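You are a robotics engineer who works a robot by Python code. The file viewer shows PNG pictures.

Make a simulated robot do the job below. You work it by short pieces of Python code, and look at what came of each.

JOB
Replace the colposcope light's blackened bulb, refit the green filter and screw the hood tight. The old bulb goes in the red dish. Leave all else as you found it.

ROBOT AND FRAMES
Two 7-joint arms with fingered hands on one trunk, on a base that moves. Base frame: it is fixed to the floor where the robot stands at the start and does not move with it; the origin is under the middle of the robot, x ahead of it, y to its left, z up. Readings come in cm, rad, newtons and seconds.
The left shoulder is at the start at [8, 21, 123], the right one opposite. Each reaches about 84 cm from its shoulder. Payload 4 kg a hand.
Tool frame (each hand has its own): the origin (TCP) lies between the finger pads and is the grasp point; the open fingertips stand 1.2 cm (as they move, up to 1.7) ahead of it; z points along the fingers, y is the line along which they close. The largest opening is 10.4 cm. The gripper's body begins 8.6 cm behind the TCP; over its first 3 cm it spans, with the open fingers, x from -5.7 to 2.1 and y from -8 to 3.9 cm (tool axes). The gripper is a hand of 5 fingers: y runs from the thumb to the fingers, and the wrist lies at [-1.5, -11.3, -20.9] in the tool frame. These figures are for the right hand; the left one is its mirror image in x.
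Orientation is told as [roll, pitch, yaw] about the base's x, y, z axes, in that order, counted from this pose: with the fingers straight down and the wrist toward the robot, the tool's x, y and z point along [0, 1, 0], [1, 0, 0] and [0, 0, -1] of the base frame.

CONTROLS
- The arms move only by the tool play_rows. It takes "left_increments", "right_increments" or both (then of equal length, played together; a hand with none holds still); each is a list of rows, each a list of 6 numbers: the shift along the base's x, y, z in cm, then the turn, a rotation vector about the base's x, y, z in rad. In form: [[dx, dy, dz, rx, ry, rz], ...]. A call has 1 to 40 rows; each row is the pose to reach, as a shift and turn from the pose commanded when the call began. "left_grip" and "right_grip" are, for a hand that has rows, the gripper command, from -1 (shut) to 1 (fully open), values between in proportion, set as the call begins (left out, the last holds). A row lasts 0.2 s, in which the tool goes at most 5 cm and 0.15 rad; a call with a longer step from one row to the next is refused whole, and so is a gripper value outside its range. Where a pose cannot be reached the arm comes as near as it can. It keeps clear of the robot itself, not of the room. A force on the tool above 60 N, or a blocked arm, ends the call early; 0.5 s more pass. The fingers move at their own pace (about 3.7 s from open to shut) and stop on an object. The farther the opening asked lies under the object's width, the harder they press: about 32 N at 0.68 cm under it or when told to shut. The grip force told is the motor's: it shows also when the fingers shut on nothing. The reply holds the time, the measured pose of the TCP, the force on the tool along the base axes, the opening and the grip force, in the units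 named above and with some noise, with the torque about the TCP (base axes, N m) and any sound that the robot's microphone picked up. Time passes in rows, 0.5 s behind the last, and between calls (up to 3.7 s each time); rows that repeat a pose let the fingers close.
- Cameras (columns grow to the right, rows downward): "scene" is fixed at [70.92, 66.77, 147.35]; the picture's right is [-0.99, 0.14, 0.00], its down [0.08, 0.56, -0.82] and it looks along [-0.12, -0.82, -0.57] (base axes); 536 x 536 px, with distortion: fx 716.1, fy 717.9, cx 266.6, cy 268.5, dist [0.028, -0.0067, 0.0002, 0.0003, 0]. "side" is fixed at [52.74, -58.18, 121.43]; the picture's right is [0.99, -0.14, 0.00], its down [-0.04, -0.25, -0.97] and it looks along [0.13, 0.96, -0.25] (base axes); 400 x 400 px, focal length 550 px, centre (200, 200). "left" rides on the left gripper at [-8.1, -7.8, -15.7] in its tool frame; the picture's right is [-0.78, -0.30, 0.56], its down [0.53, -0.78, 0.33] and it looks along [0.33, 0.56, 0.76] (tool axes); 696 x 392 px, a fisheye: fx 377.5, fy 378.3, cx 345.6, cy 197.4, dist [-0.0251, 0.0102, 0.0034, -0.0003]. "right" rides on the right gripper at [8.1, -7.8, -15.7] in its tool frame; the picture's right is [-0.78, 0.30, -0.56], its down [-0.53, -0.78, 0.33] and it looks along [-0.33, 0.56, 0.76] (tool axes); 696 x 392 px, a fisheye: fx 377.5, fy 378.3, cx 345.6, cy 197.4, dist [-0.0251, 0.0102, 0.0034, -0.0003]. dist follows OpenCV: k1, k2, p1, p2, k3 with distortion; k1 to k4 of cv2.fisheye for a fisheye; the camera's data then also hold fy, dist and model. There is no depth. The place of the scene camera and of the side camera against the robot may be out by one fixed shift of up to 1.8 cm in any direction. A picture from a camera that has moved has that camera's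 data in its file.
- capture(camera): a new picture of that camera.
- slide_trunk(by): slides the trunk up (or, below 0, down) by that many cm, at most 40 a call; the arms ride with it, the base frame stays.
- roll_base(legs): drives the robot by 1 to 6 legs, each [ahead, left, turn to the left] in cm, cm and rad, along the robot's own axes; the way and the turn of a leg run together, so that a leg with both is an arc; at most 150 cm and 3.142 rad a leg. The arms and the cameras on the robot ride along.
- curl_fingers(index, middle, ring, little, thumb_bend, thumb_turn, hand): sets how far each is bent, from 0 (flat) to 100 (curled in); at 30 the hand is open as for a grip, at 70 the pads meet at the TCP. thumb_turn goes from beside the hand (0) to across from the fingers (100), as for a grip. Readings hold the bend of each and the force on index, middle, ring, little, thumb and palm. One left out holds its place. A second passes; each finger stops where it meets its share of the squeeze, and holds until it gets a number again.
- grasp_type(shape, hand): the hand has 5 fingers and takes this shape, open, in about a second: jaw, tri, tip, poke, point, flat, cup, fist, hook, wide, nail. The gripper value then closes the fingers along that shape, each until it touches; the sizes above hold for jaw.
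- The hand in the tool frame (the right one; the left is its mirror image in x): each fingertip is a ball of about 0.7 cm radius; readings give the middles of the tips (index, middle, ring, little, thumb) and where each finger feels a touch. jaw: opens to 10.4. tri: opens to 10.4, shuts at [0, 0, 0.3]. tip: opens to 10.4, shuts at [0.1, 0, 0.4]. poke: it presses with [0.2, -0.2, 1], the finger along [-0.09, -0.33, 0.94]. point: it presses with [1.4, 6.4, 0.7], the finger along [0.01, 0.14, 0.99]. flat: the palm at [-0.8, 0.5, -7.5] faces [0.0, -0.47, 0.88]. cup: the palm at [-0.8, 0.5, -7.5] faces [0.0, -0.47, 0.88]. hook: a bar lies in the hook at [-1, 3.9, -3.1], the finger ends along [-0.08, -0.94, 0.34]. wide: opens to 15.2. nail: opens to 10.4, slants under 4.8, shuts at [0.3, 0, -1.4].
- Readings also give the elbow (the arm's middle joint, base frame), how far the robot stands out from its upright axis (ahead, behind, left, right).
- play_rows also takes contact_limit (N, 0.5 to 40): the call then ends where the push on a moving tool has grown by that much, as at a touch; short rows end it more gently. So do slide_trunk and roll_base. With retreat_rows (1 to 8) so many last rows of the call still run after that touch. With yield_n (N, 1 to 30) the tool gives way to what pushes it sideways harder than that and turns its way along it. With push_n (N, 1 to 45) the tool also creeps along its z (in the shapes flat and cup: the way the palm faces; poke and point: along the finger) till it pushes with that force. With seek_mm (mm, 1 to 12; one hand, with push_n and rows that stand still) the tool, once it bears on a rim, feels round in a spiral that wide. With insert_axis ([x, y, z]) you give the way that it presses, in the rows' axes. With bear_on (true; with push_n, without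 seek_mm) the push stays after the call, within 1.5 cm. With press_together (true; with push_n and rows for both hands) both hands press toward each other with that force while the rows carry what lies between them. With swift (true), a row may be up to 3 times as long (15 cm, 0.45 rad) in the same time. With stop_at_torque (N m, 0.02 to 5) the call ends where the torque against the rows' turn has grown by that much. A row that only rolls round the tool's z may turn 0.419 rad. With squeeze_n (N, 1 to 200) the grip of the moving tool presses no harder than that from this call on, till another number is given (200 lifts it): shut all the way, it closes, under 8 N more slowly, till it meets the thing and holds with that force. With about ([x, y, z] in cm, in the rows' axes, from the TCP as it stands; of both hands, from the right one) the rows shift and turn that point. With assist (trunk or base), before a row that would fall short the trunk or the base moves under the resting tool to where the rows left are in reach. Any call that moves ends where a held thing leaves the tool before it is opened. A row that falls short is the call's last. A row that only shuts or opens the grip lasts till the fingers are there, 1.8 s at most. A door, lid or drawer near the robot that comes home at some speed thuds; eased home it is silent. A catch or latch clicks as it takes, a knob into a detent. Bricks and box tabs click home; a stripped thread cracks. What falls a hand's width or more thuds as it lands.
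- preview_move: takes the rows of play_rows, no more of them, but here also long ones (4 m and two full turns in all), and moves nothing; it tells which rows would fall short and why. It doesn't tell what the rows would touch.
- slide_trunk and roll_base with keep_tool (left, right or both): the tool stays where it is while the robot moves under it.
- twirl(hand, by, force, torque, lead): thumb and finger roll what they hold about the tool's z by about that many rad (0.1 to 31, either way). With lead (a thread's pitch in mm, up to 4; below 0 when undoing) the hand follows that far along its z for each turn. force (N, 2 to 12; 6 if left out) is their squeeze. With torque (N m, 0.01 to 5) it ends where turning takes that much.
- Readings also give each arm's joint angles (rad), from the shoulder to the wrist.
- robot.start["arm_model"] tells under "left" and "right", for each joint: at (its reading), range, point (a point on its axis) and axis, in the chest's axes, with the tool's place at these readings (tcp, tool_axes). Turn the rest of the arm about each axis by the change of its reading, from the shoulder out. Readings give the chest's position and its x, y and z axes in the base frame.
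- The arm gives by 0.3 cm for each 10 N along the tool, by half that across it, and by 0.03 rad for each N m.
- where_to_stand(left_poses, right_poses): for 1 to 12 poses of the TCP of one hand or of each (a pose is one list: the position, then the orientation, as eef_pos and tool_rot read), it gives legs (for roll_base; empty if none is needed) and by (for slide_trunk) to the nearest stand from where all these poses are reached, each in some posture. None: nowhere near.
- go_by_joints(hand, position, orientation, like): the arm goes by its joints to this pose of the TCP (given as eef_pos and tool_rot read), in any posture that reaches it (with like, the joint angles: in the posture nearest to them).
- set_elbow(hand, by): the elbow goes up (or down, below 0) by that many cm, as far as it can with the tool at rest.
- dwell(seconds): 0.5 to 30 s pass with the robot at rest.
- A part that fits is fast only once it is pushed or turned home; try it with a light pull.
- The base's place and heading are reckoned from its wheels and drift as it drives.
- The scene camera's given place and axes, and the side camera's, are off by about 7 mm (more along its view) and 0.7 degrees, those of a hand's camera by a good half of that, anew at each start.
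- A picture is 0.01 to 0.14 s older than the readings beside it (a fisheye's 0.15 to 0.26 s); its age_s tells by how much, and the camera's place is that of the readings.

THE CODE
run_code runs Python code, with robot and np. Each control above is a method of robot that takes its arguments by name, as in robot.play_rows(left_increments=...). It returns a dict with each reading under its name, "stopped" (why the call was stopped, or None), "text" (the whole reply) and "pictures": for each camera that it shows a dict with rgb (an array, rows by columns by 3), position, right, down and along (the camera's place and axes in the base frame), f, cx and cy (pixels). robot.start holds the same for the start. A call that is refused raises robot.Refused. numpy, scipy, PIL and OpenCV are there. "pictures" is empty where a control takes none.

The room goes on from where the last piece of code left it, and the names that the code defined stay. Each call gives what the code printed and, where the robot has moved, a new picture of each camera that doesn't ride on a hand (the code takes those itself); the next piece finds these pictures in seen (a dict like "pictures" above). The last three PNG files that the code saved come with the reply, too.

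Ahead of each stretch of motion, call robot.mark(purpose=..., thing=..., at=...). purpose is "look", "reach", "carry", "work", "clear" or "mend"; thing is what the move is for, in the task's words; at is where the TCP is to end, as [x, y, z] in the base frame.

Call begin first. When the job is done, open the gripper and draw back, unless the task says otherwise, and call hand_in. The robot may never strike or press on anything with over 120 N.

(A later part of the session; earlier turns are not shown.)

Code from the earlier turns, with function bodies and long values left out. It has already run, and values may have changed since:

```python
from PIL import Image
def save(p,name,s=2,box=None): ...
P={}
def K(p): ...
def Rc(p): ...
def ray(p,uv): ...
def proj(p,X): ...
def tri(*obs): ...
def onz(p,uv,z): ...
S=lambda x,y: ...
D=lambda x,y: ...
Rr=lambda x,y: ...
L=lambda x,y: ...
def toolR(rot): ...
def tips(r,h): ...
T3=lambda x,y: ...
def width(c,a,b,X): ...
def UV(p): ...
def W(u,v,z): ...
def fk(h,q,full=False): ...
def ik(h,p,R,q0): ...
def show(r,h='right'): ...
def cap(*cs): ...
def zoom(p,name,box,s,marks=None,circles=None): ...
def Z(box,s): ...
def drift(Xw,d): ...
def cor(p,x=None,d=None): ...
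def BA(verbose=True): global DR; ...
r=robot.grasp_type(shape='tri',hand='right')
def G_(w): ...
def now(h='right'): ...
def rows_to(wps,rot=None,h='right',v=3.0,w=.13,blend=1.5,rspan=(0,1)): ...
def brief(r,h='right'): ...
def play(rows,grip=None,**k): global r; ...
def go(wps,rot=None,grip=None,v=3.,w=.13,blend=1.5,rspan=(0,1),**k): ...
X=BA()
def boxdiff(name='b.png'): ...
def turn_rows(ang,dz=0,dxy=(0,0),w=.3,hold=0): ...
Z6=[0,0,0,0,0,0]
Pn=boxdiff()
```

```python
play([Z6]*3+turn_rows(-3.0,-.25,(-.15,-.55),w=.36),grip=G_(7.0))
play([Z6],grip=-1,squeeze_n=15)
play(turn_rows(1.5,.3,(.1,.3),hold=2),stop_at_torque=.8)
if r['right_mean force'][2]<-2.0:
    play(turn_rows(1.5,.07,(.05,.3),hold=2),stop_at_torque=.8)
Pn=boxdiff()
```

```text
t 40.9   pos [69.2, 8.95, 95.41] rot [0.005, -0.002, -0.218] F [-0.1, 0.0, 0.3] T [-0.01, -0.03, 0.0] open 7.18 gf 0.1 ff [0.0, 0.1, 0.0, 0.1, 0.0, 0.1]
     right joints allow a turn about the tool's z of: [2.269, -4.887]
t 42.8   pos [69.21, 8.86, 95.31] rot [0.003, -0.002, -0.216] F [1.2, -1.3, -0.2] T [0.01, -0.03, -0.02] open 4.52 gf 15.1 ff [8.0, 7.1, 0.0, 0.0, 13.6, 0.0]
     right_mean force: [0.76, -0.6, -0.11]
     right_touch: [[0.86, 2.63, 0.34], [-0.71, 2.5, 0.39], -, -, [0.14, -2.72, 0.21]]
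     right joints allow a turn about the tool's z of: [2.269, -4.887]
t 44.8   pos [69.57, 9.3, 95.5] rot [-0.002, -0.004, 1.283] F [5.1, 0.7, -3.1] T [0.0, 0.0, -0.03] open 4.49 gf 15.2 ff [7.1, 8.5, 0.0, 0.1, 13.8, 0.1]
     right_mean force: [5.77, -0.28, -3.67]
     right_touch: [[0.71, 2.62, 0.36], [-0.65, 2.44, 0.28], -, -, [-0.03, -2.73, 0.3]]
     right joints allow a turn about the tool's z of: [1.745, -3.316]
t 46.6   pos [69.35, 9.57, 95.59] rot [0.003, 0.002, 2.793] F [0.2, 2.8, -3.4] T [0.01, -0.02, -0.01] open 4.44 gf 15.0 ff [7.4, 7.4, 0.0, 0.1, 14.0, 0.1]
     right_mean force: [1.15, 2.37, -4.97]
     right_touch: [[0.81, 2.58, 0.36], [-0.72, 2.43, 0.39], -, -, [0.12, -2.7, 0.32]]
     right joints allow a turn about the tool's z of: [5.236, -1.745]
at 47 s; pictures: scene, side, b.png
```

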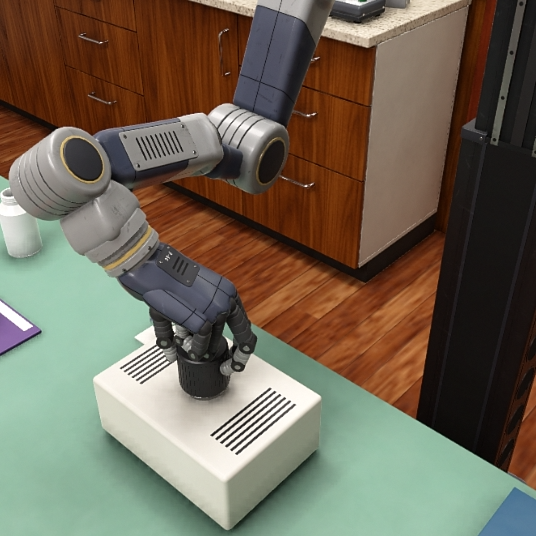

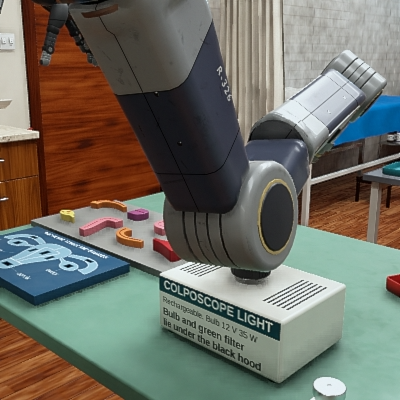

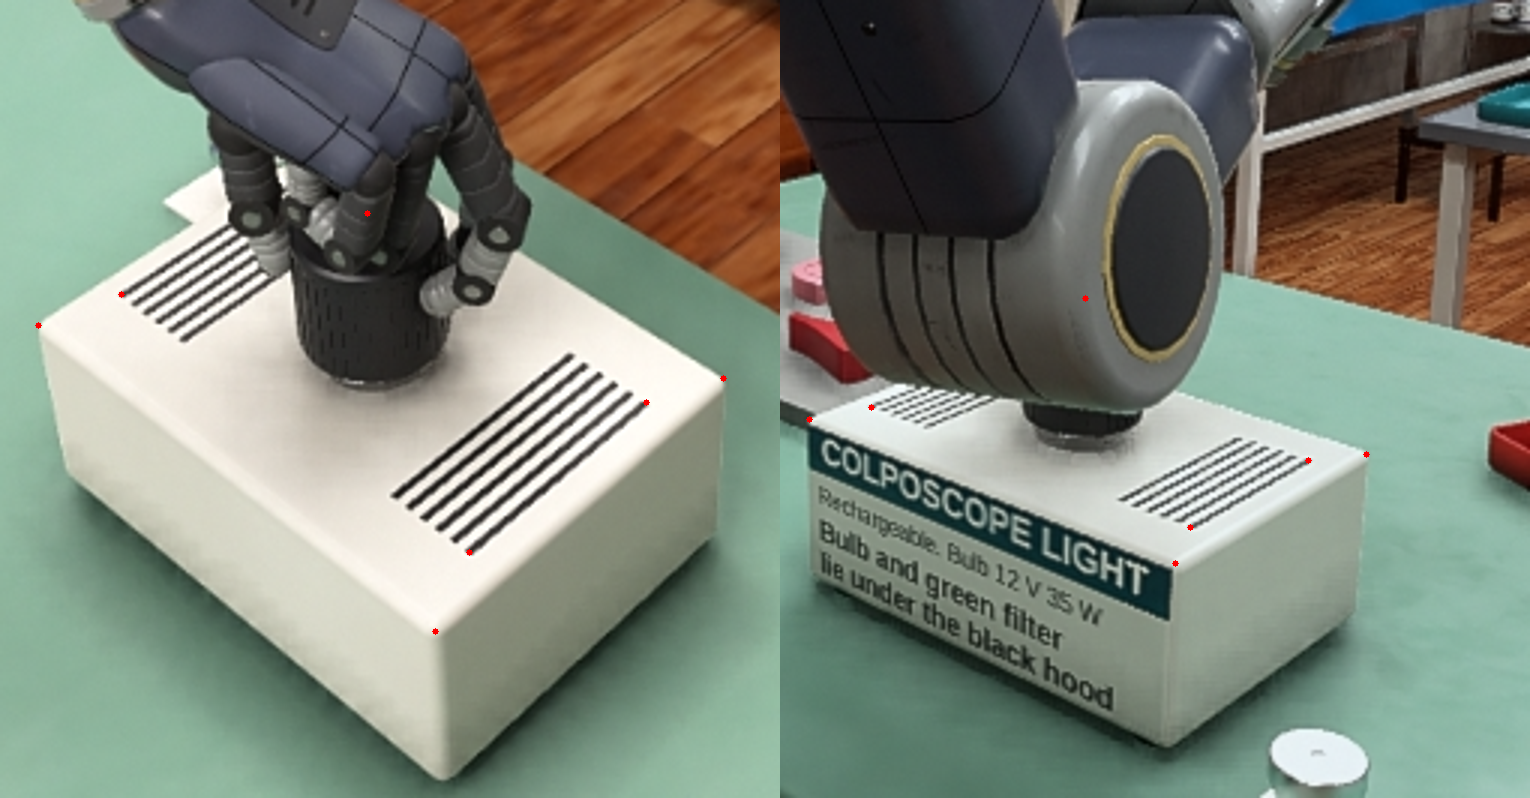

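```python
play([Z6]*3+turn_rows(-3.0,-.2,(-.15,-.6),w=.36),grip=G_(7.0))
play([Z6],grip=-1,squeeze_n=15)
Pk=cap()
Image.fromarray(np.hstack([zoom(p['side'],None,(215,215,290,295),10) for p in (P,Pk)])).save('a.png')
play(turn_rows(1.2,.3,(.25,.15),hold=2),stop_at_torque=.8)
Pn=boxdiff()
```

```text
t 51.5   pos [69.1, 8.87, 95.49] rot [0.001, -0.005, -0.217] F [-0.2, 0.0, 0.2] T [0.01, 0.01, -0.01] open 7.23 gf 0.1 ff [0.1, 0.1, 0.1, 0.1, 0.0, 0.1]
     right joints allow a turn about the tool's z of: [2.269, -4.887]
t 53.6   pos [69.14, 8.86, 95.46] rot [0.0, -0.003, -0.216] F [0.5, -1.5, -0.3] T [0.03, 0.0, -0.03] open 4.53 gf 15.0 ff [7.1, 6.6, 0.0, 0.0, 13.3, 0.0]
     right_mean force: [0.46, -0.01, 0.13]
     right_touch: [[0.87, 2.7, 0.35], [-0.68, 2.47, 0.34], -, -, [-0.03, -2.65, 0.34]]
     right joints allow a turn about the tool's z of: [2.269, -4.887]
t 55.5   pos [69.48, 9.11, 95.67] rot [0.004, 0.0, 0.986] F [1.9, -0.6, -7.1] T [0.06, -0.01, 0.0] open 4.42 gf 15.1 ff [7.0, 6.7, 0.1, 0.0, 13.1, 0.0]
     right_mean force: [2.18, -0.84, -5.96]
     right_touch: [[0.82, 2.72, 0.46], [-0.7, 2.57, 0.48], -, -, [0.06, -2.65, 0.33]]
     right joints allow a turn about the tool's z of: [3.491, -3.665]
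at 55 s; pictures: scene, side, a.png, b.png
```

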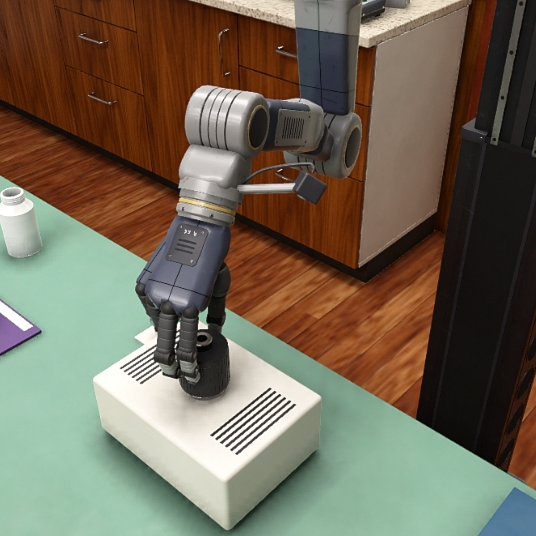

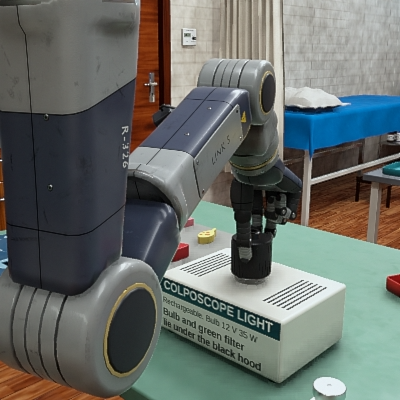

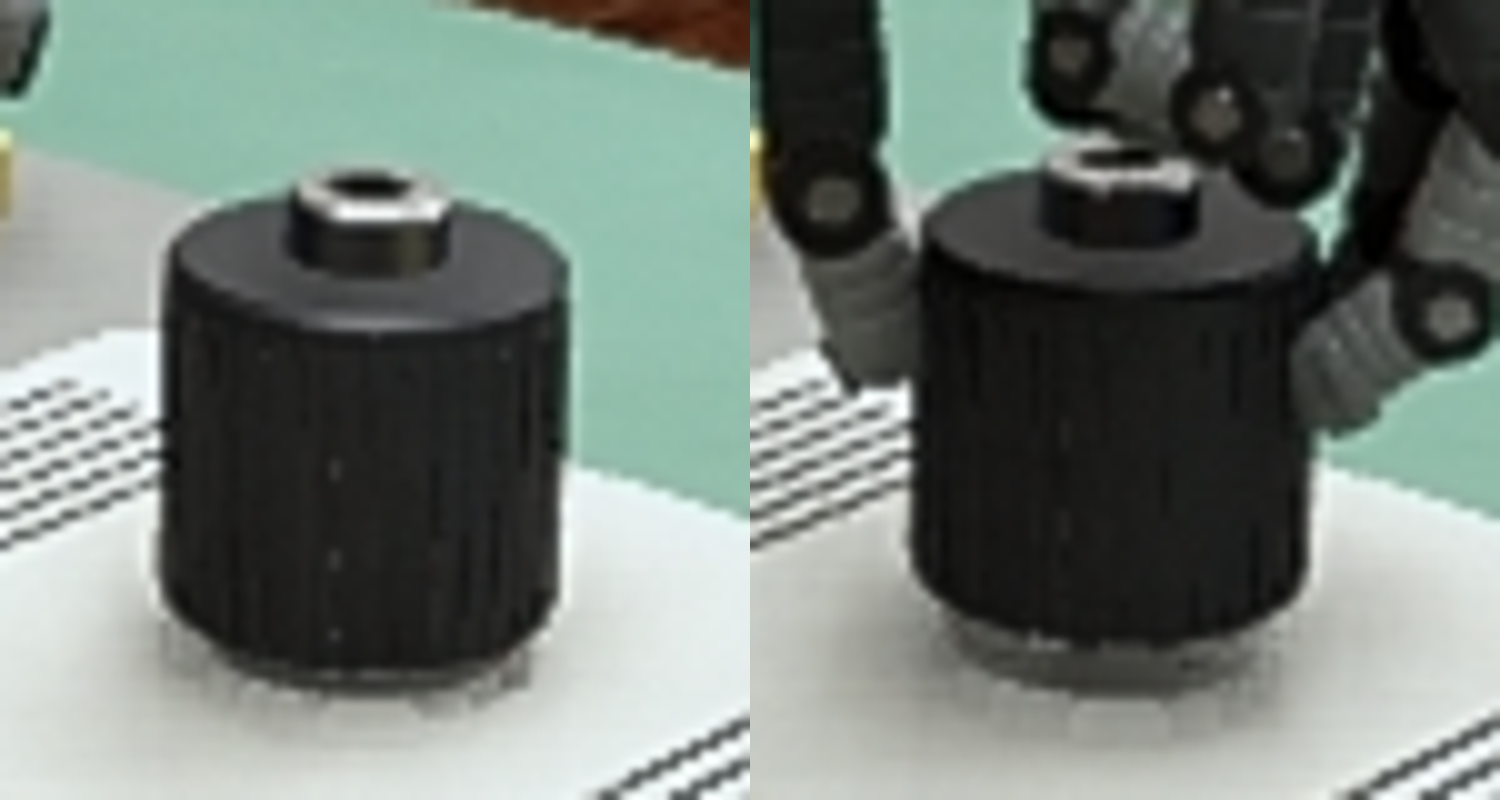

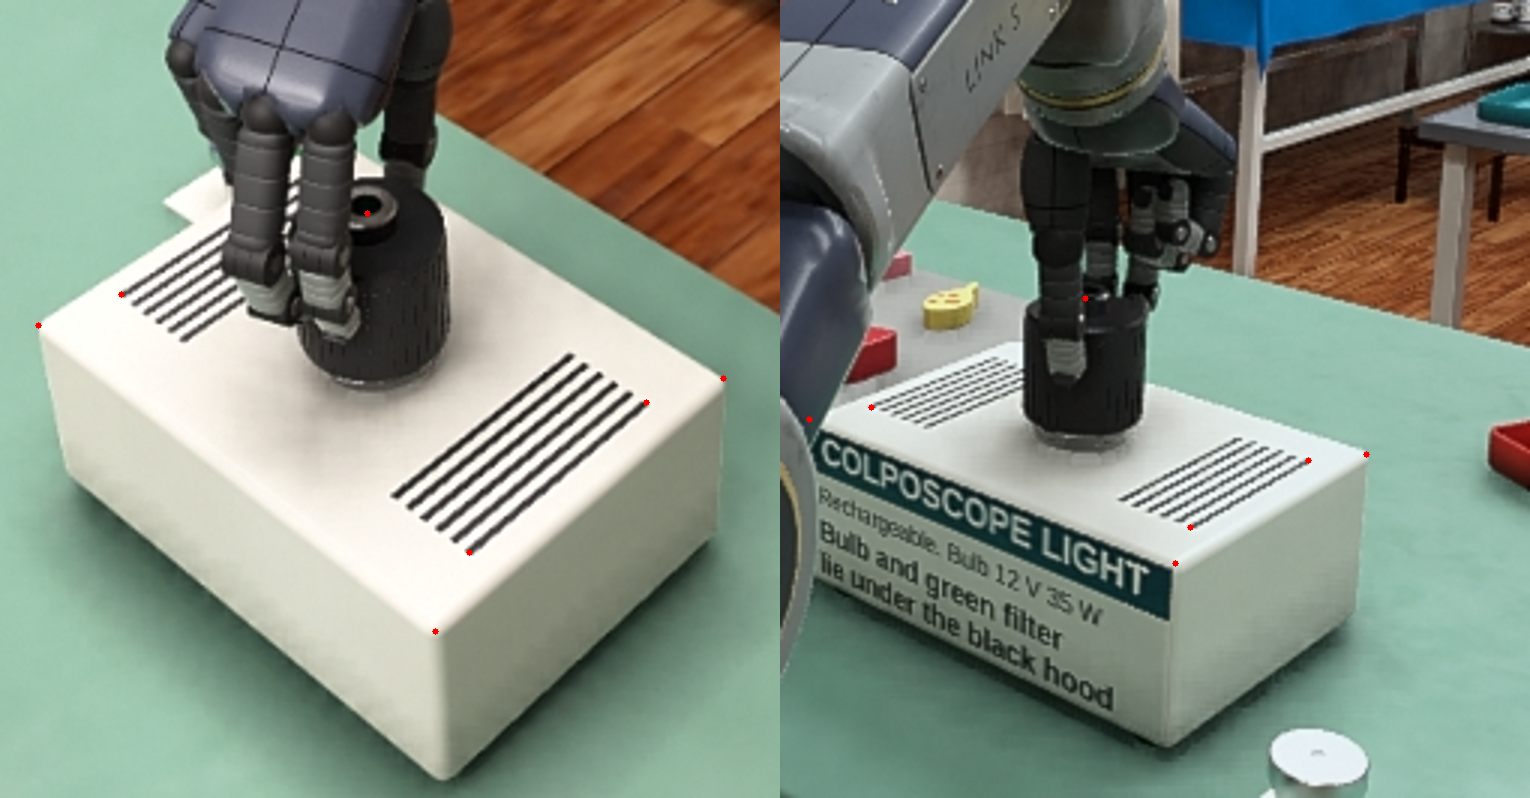

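```python
play(turn_rows(1.8,.06,(-.05,.5),hold=2),stop_at_torque=.8)
Pn=boxdiff()
```

```text
t 57.6   pos [69.33, 9.64, 95.65] rot [0.003, -0.004, 2.79] F [1.0, 1.0, -6.5] T [0.0, 0.02, -0.01] open 4.34 gf 14.8 ff [7.1, 6.6, 0.0, 0.0, 13.3, 0.0]
     right_mean force: [0.44, 0.94, -6.57]
     right_touch: [[0.81, 2.66, 0.44], [-0.72, 2.47, 0.45], -, -, [0.16, -2.66, 0.31]]
     right joints allow a turn about the tool's z of: [5.236, -1.745]
at 58 s; pictures: scene, side, b.png
```

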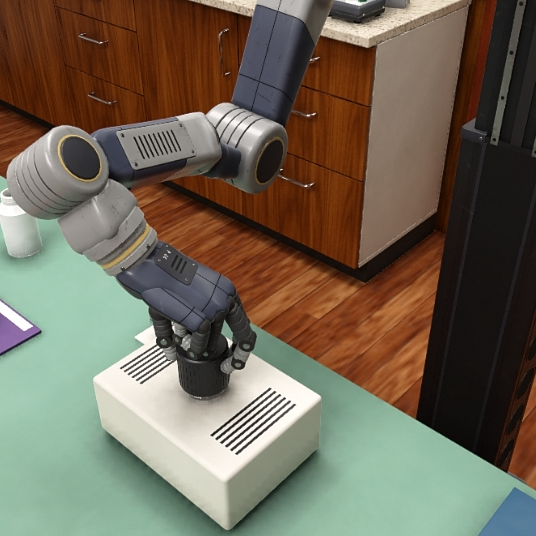

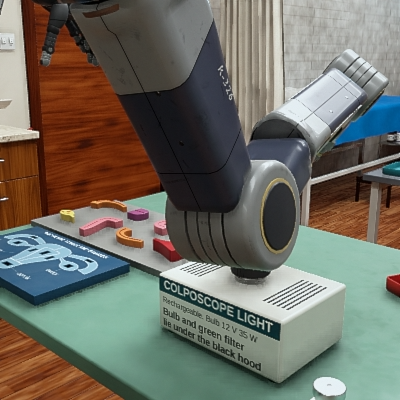

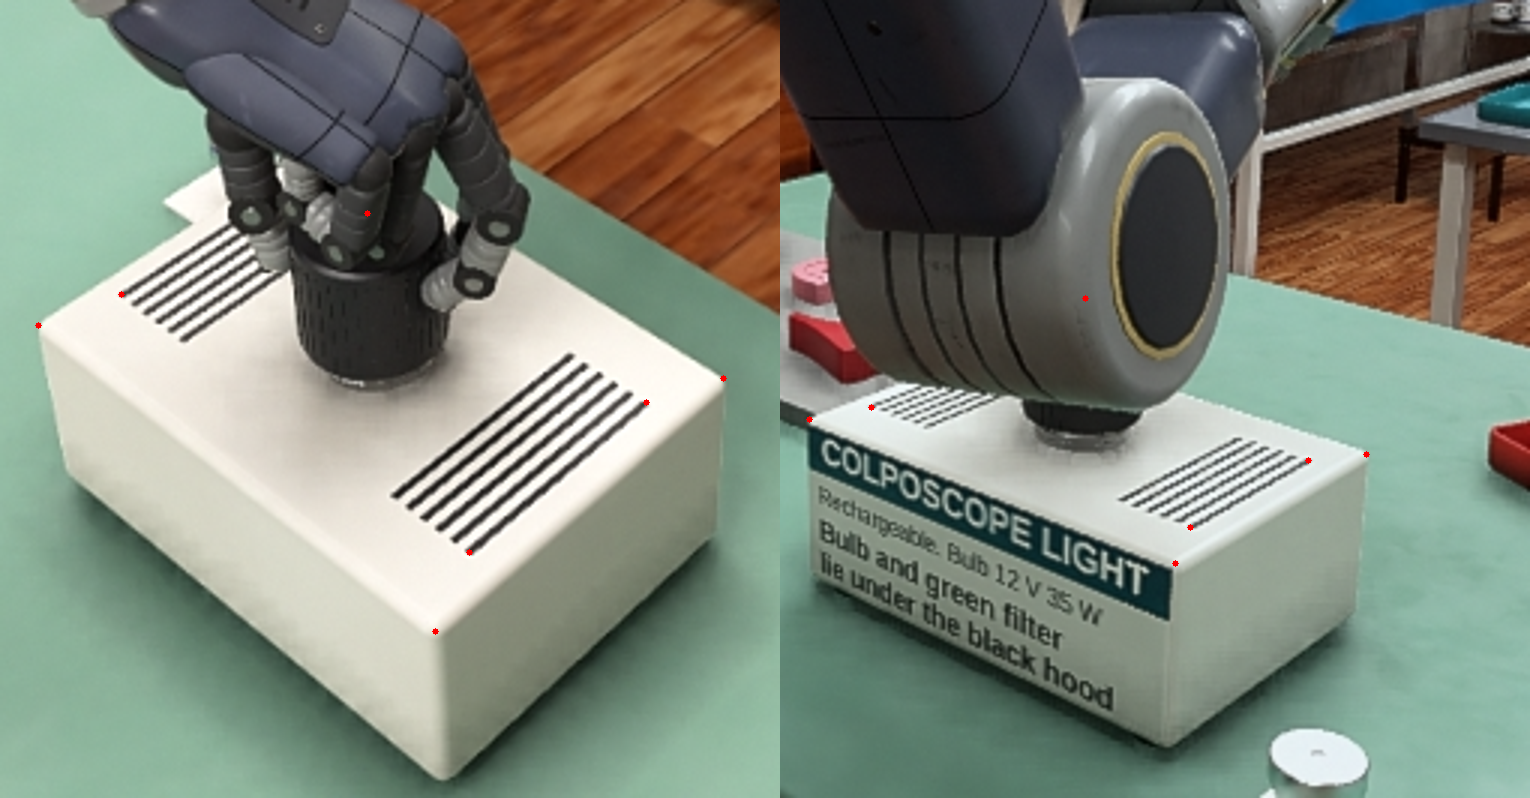

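```python
play([Z6]*3+turn_rows(-3.0,-.3,(-.18,-.62),w=.36),grip=G_(7.0))
play([Z6],grip=-1,squeeze_n=15)
Pk=cap();rk=r
play(turn_rows(1.2,.27,(.27,.13),hold=2),stop_at_torque=.8)
Pn=boxdiff()
```

```text
t 62.9   pos [69.14, 8.98, 95.66] rot [-0.002, -0.006, -0.215] F [-0.2, -0.4, 0.7] T [-0.01, 0.02, 0.04] open 7.32 gf 0.1 ff [0.0, 0.0, 0.1, 0.1, 0.0, 0.1]
     right joints allow a turn about the tool's z of: [2.269, -4.887]
t 64.8   pos [69.24, 8.9, 95.69] rot [-0.002, -0.003, -0.213] F [1.7, -1.2, 0.0] T [0.0, -0.01, -0.06] open 4.54 gf 15.1 ff [7.4, 8.3, 0.1, 0.1, 14.0, 0.0]
     right_mean force: [0.74, -0.19, -0.02]
     right_touch: [[0.78, 2.67, 0.44], [-0.6, 2.46, 0.4], -, -, [0.1, -2.7, 0.3]]
     right joints allow a turn about the tool's z of: [2.269, -4.887]
t 66.6   pos [69.48, 9.12, 95.66] rot [0.002, 0.002, 0.986] F [2.5, 1.7, -6.0] T [0.0, -0.09, -0.02] open 4.45 gf 14.8 ff [7.5, 8.6, 0.1, 0.0, 13.0, 0.1]
     right_mean force: [2.63, 1.01, -5.86]
     right_touch: [[0.77, 2.54, 0.41], [-0.58, 2.43, 0.4], -, -, [0.04, -2.76, 0.31]]
     right joints allow a turn about the tool's z of: [3.491, -3.665]
at 67 s; pictures: scene, side, b.png
```

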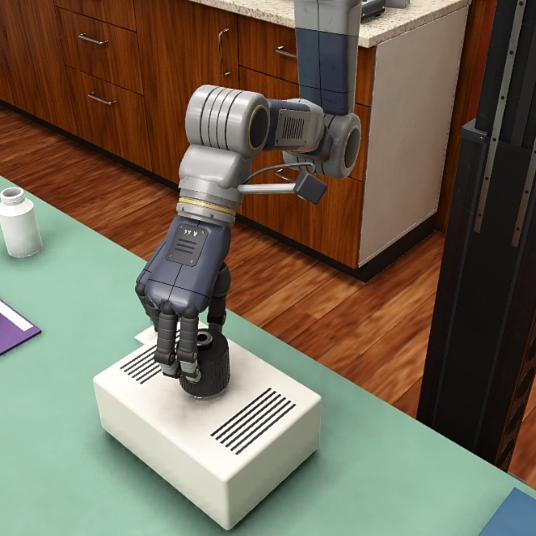

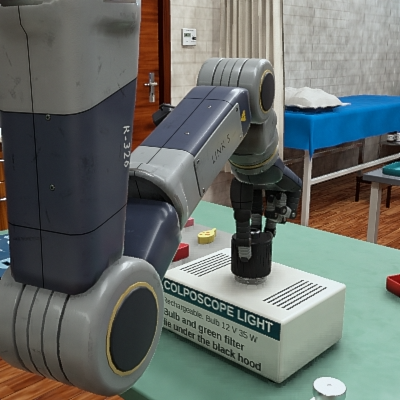

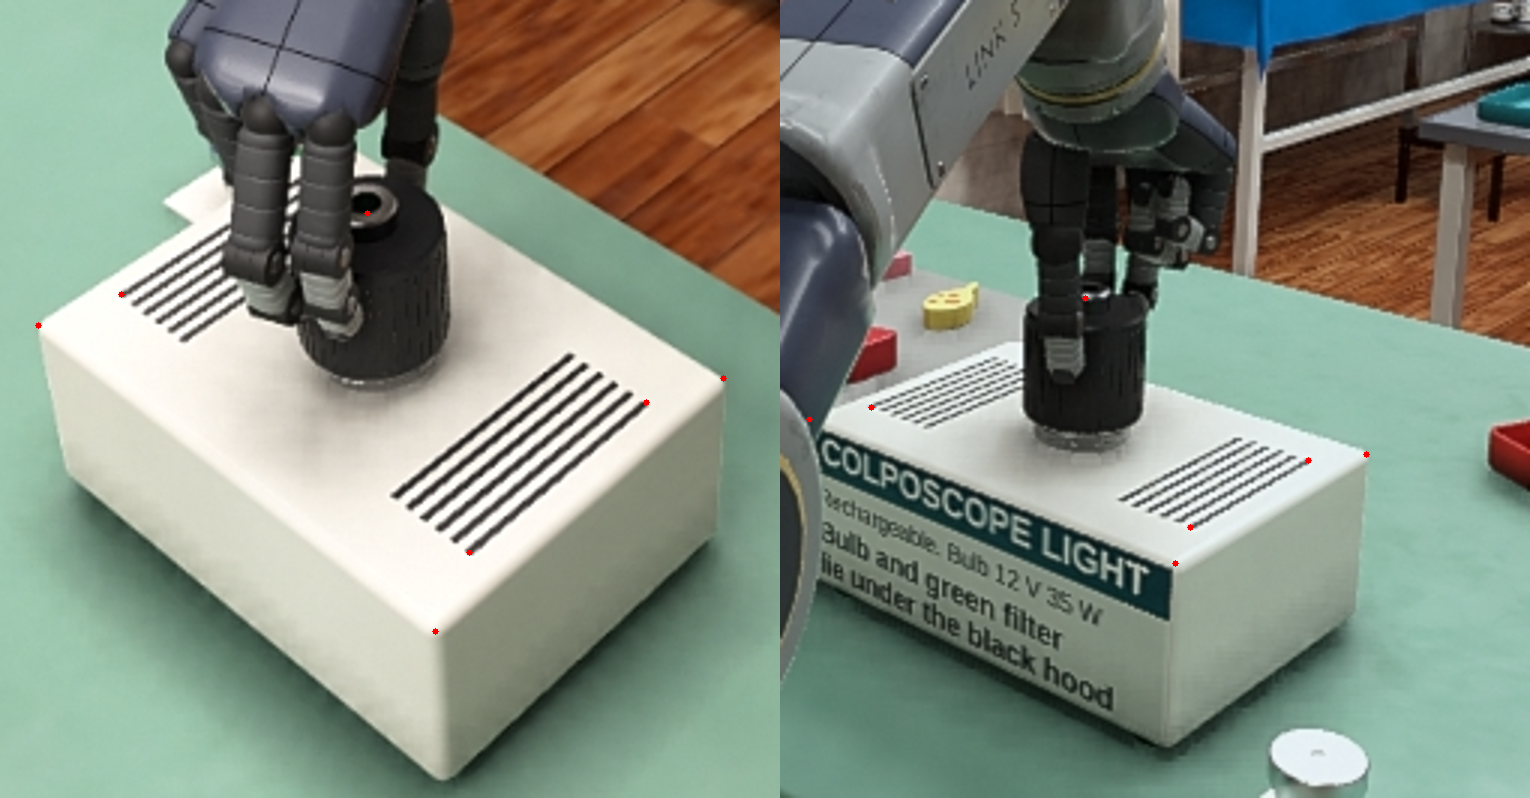

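```python
Pm=Pn;rm=r
play(turn_rows(1.8,.05,(-.05,.5),hold=2),stop_at_torque=.8)
Pn=boxdiff()
```

```text
t 68.7   pos [69.32, 9.72, 95.73] rot [0.004, -0.003, 2.79] F [-1.7, 3.4, -4.6] T [0.06, -0.04, -0.04] open 4.43 gf 15.0 ff [7.6, 8.4, 0.0, 0.0, 13.0, 0.1]
     right_mean force: [-1.95, 2.5, -5.2]
     right_touch: [[0.74, 2.55, 0.53], [-0.63, 2.35, 0.36], -, -, [0.11, -2.68, 0.36]]
     right joints allow a turn about the tool's z of: [5.236, -1.745]
at 69 s; pictures: scene, side, b.png
```

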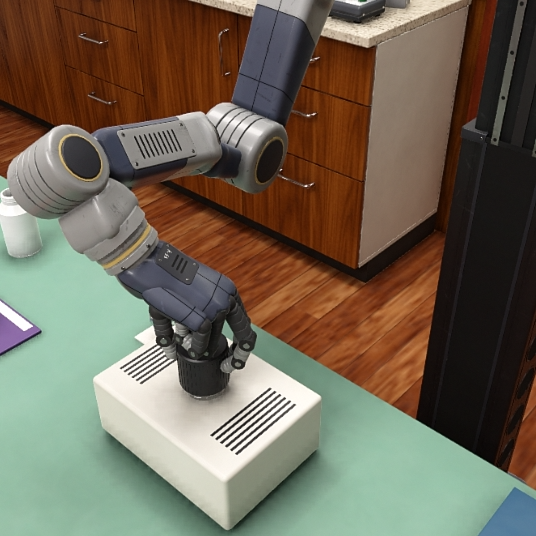

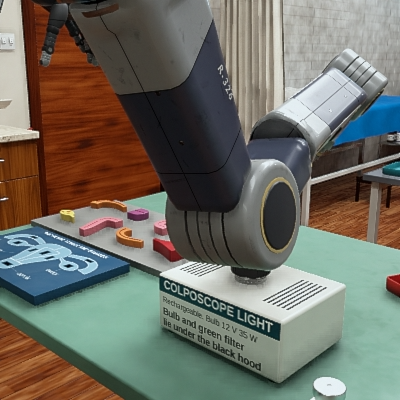

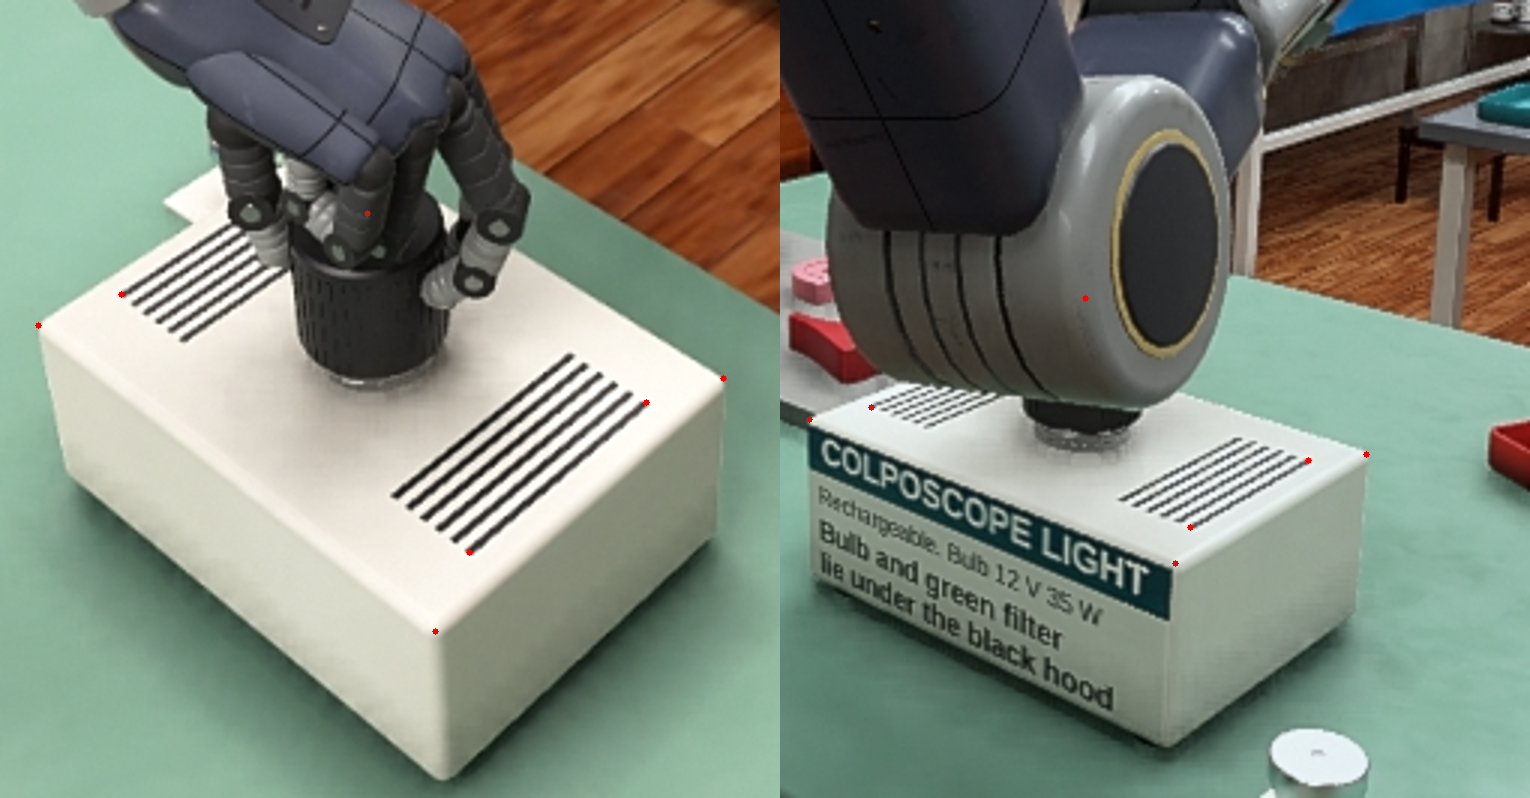

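```python
play([Z6]*3+turn_rows(-3.0,-.25,(-.22,-.62),w=.36),grip=G_(7.0))
play([Z6],grip=-1,squeeze_n=15)
Pk2=cap();rk2=r
Image.fromarray(np.hstack([zoom(p['side'],None,(220,215,285,295),8) for p in (P,Pk,Pk2)])).save('a.png')
play(turn_rows(1.3,.25,(.3,.15),hold=2),stop_at_torque=.8)
Pn=boxdiff()
```

```text
t 73.8   pos [69.08, 9.0, 95.64] rot [-0.001, -0.005, -0.217] F [-1.0, -0.4, 0.6] T [0.0, 0.03, -0.04] open 7.05 gf 0.0 ff [0.0, 0.1, 0.1, 0.0, 0.1, 0.0]
     right joints allow a turn about the tool's z of: [2.269, -4.887]
t 75.5   pos [69.12, 8.96, 95.6] rot [-0.002, -0.005, -0.216] F [0.0, -0.8, 0.1] T [0.01, 0.0, 0.0] open 4.6 gf 15.1 ff [7.5, 6.1, 0.1, 0.0, 13.3, 0.0]
     right_mean force: [0.51, -0.2, 0.07]
     right_touch: [[0.82, 2.56, 0.42], [-0.73, 2.49, 0.35], -, -, [0.12, -2.57, 0.28]]
     right joints allow a turn about the tool's z of: [2.269, -4.887]
t 77.6   pos [69.45, 9.02, 96.0] rot [0.001, 0.0, 1.087] F [0.2, 0.3, -0.9] T [0.01, -0.01, -0.01] open 4.51 gf 14.8 ff [7.0, 7.1, 0.1, 0.0, 13.6, 0.0]
     right_mean force: [-0.12, -0.04, -1.18]
     right_touch: [[0.76, 2.65, 0.41], [-0.59, 2.45, 0.45], -, -, [0.16, -2.72, 0.3]]
     right joints allow a turn about the tool's z of: [1.571, -3.491]
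at 78 s; pictures: scene, side, a.png, b.png
```

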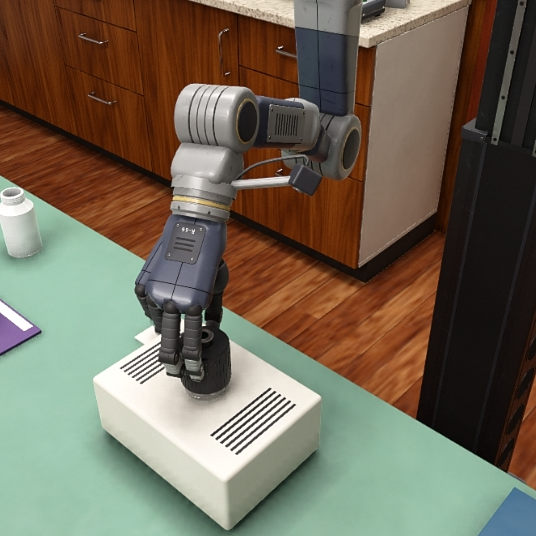

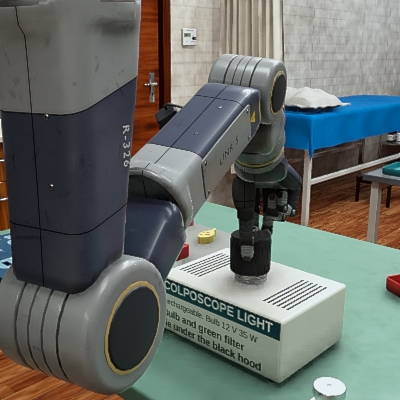

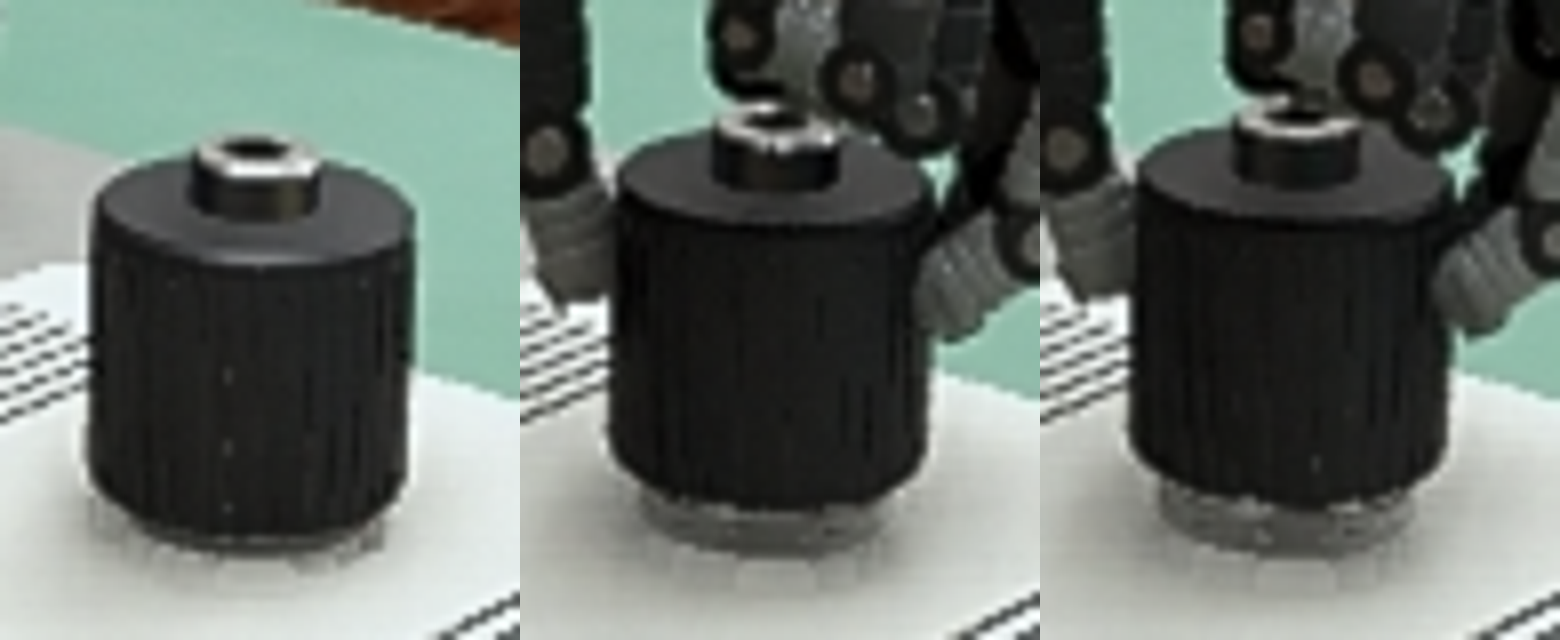

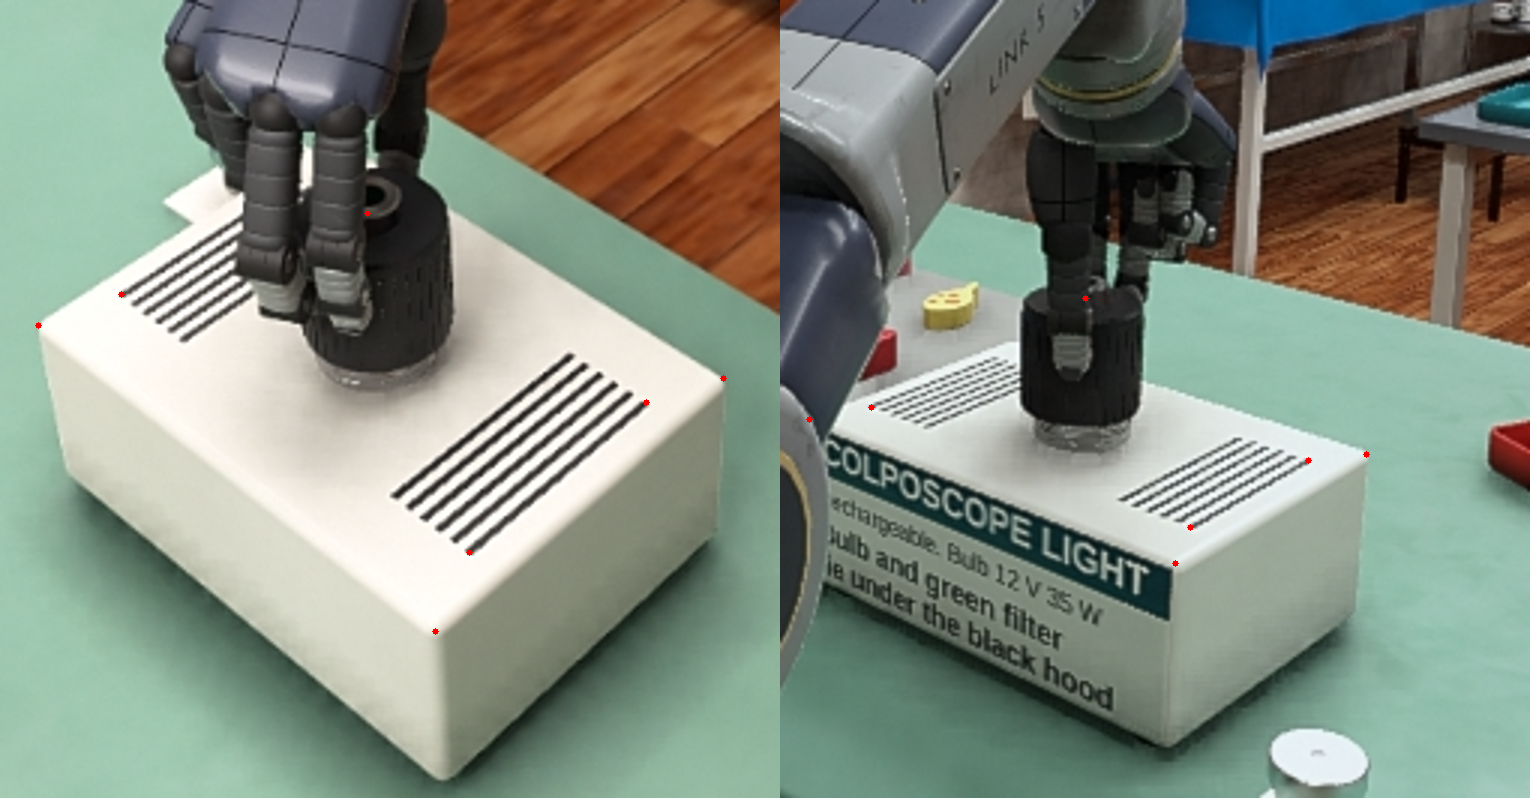

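```python
Pfree=Pn;rfree=r
robot.mark(purpose='carry',thing='hood',at=[69.6,9.1,102])
play([[.16,.1,z,0,0,0] for z in [.2,.6,1.1,1.7,2.4,3.1,3.8,4.5,5.2,5.7,6.0]],contact_limit=5)
Pn=cap();P4=Pn;r4=r
Image.fromarray(np.hstack([zoom(Pn['side'],None,(215,195,290,295),10),zoom(Pn['scene'],None,(165,310,245,410),10)])).save('b.png')
zoom(Pn['right'],'a.png',(0,0,696,392),2,[X[k] for k in X]);
```

```text
t 80.6   pos [69.64, 9.16, 101.88] rot [0.001, 0.0, 1.087] F [0.5, 0.5, -1.2] T [0.0, -0.02, 0.01] open 4.48 gf 15.1 ff [7.5, 6.9, 0.1, 0.0, 13.6, 0.0]
     right_touch: [[0.7, 2.61, 0.4], [-0.74, 2.47, 0.37], -, -, [0.07, -2.67, 0.39]]
     right joints allow a turn about the tool's z of: [3.665, -3.665]
at 81 s; pictures: scene, side, b.png, a.png
```

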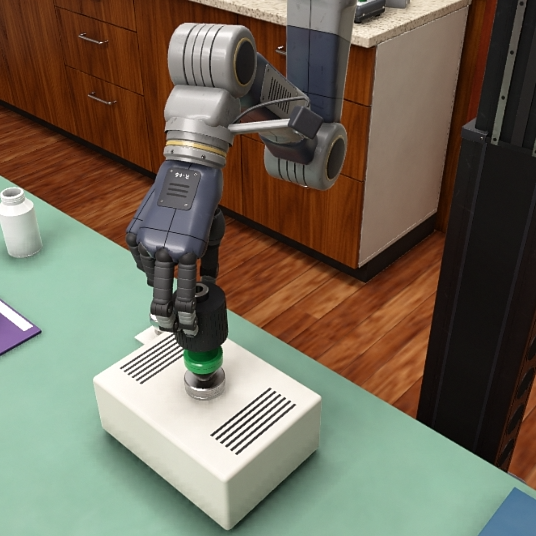

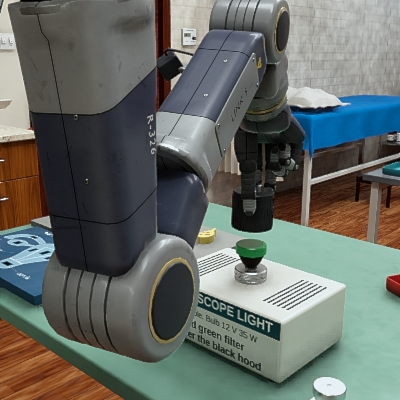

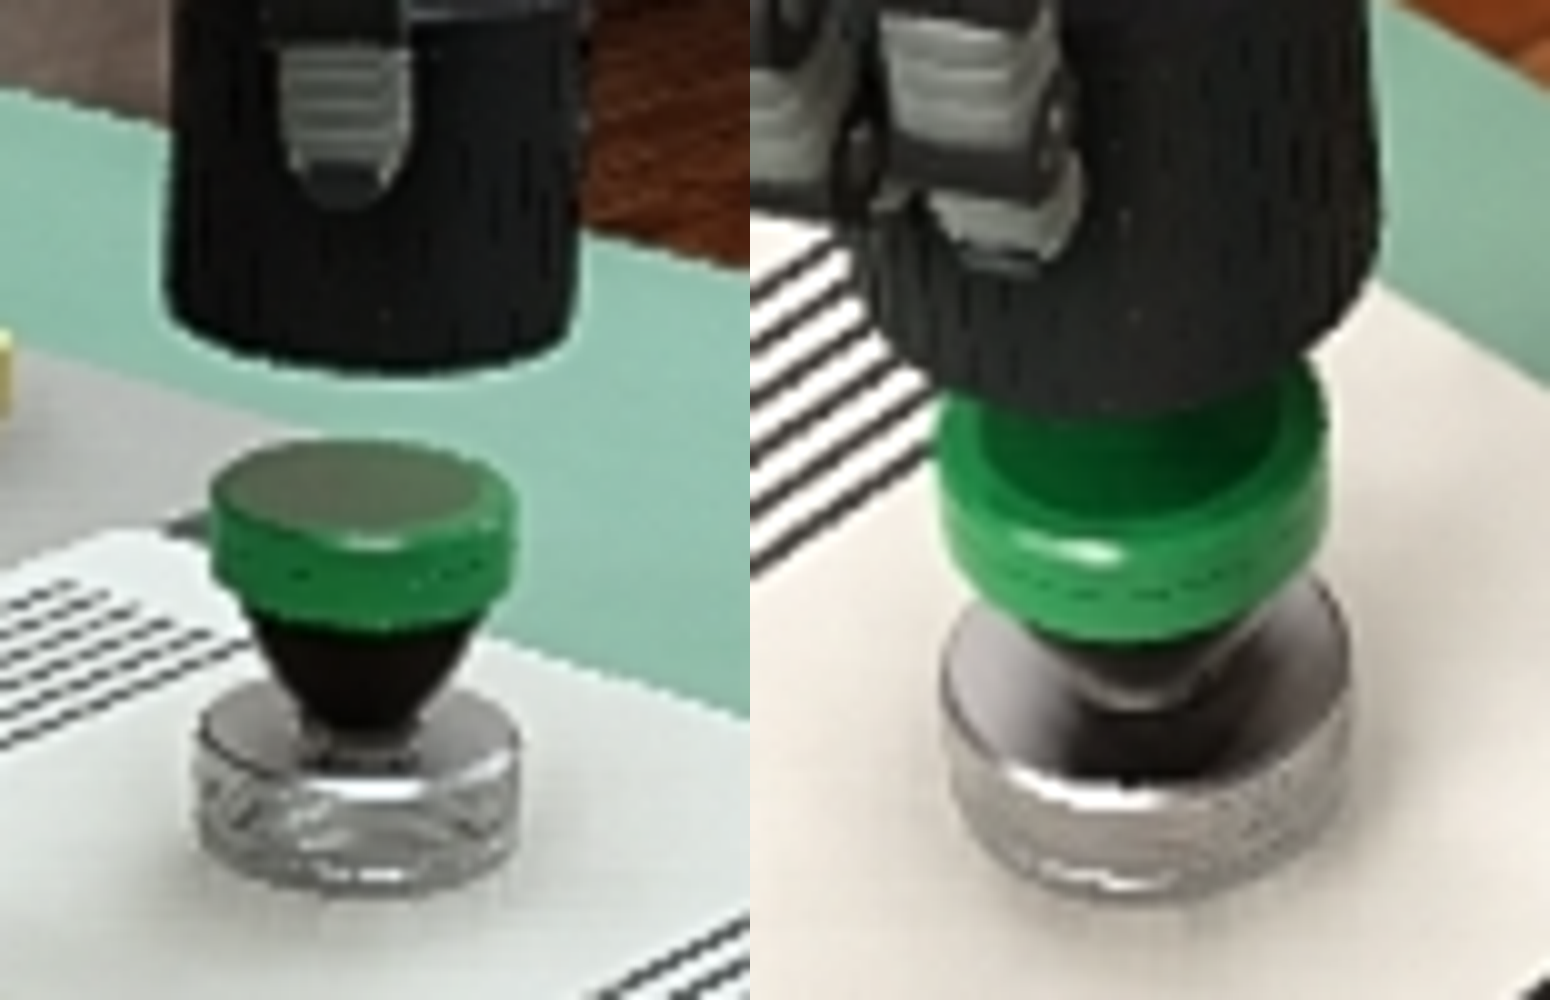

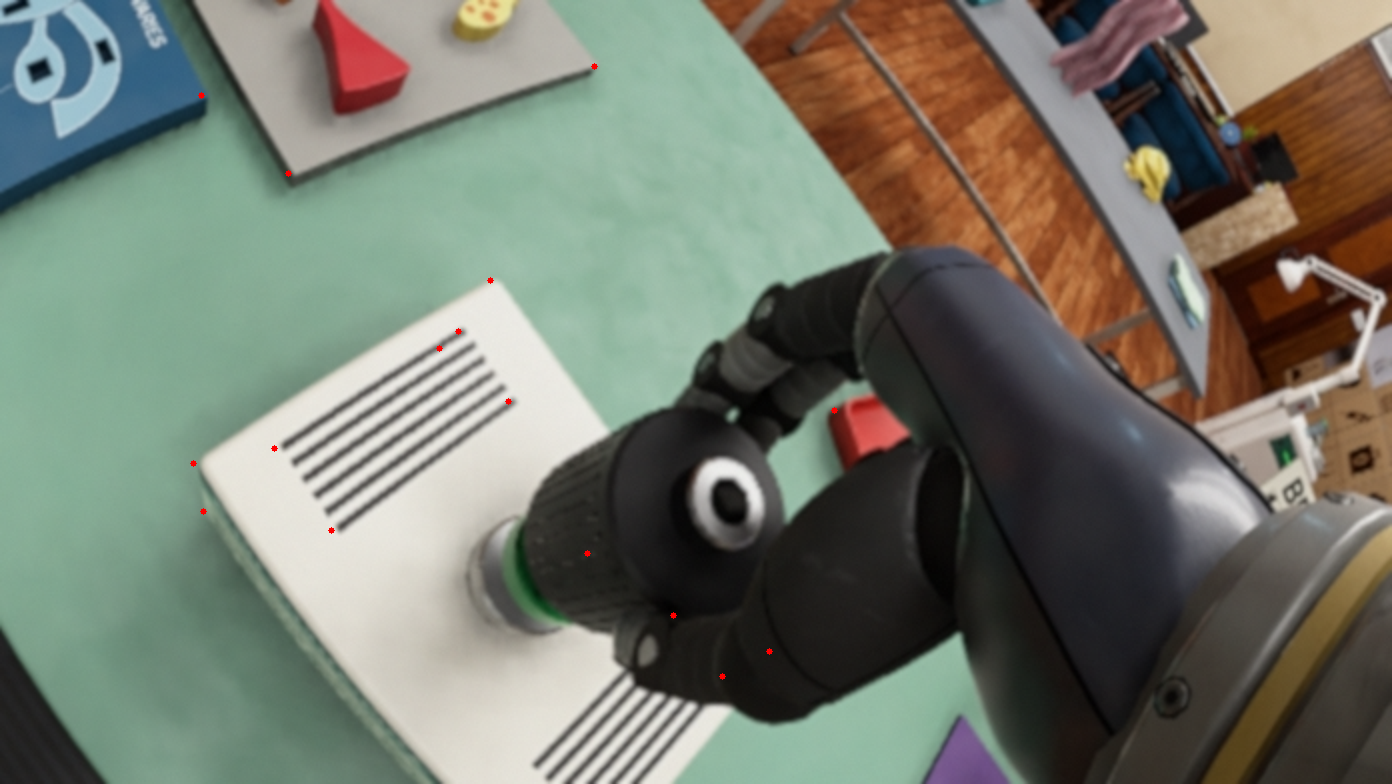

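```python
HP=W(63.5,-56.5,0)
robot.mark(purpose='carry',thing='hood',at=list(HP+[0,0,86.3]))
go([HP+[0,0,102],HP+[0,0,87.3]],[0,0,.95],v=3.2,blend=2)
play([[0,0,-z,0,0,0] for z in np.arange(.25,2.1,.25)],contact_limit=2.5)
Pn=cap()
zoom(Pn['right'],'a.png',(0,0,696,392),2,[X[k] for k in X]);
zoom(Pn['scene'],'b.png',(0,250,260,430),5);
```

```text
t 83.8   pos [84.93, -3.47, 87.4] rot [-0.005, -0.002, 0.948] F [0.1, 0.7, -2.0] T [0.03, 0.01, 0.0] open 4.48 gf 15.0 ff [7.4, 6.9, 0.0, 0.1, 13.7, 0.1]
     right_touch: [[0.81, 2.55, 0.32], [-0.73, 2.45, 0.33], -, -, [0.02, -2.67, 0.34]]
     right joints allow a turn about the tool's z of: [3.491, -2.618]
t 86.0 STOP stopped in row 8 (right hand): the force on the tool changed by as much as was asked; the commanded pose now lies on the row's line, as far along as the tool got pos [84.94, -3.44, 85.74] rot [0.003, 0.003, 0.947] F [-0.4, -0.1, -0.7] T [0.02, -0.03, -0.02] open 4.48 gf 14.8 ff [7.6, 7.1, 0.0, 0.0, 13.9, 0.2]
     right_touch: [[0.85, 2.57, 0.35], [-0.76, 2.53, 0.32], -, -, [0.18, -2.69, 0.33]]
     right joints allow a turn about the tool's z of: [3.491, -2.618]
     stopped in row 8 (right hand): the force on the tool changed by as much as was asked; the commanded pose now lies on the row's line, as far along as the tool got
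at 86 s; pictures: scene, side, a.png, b.png
```

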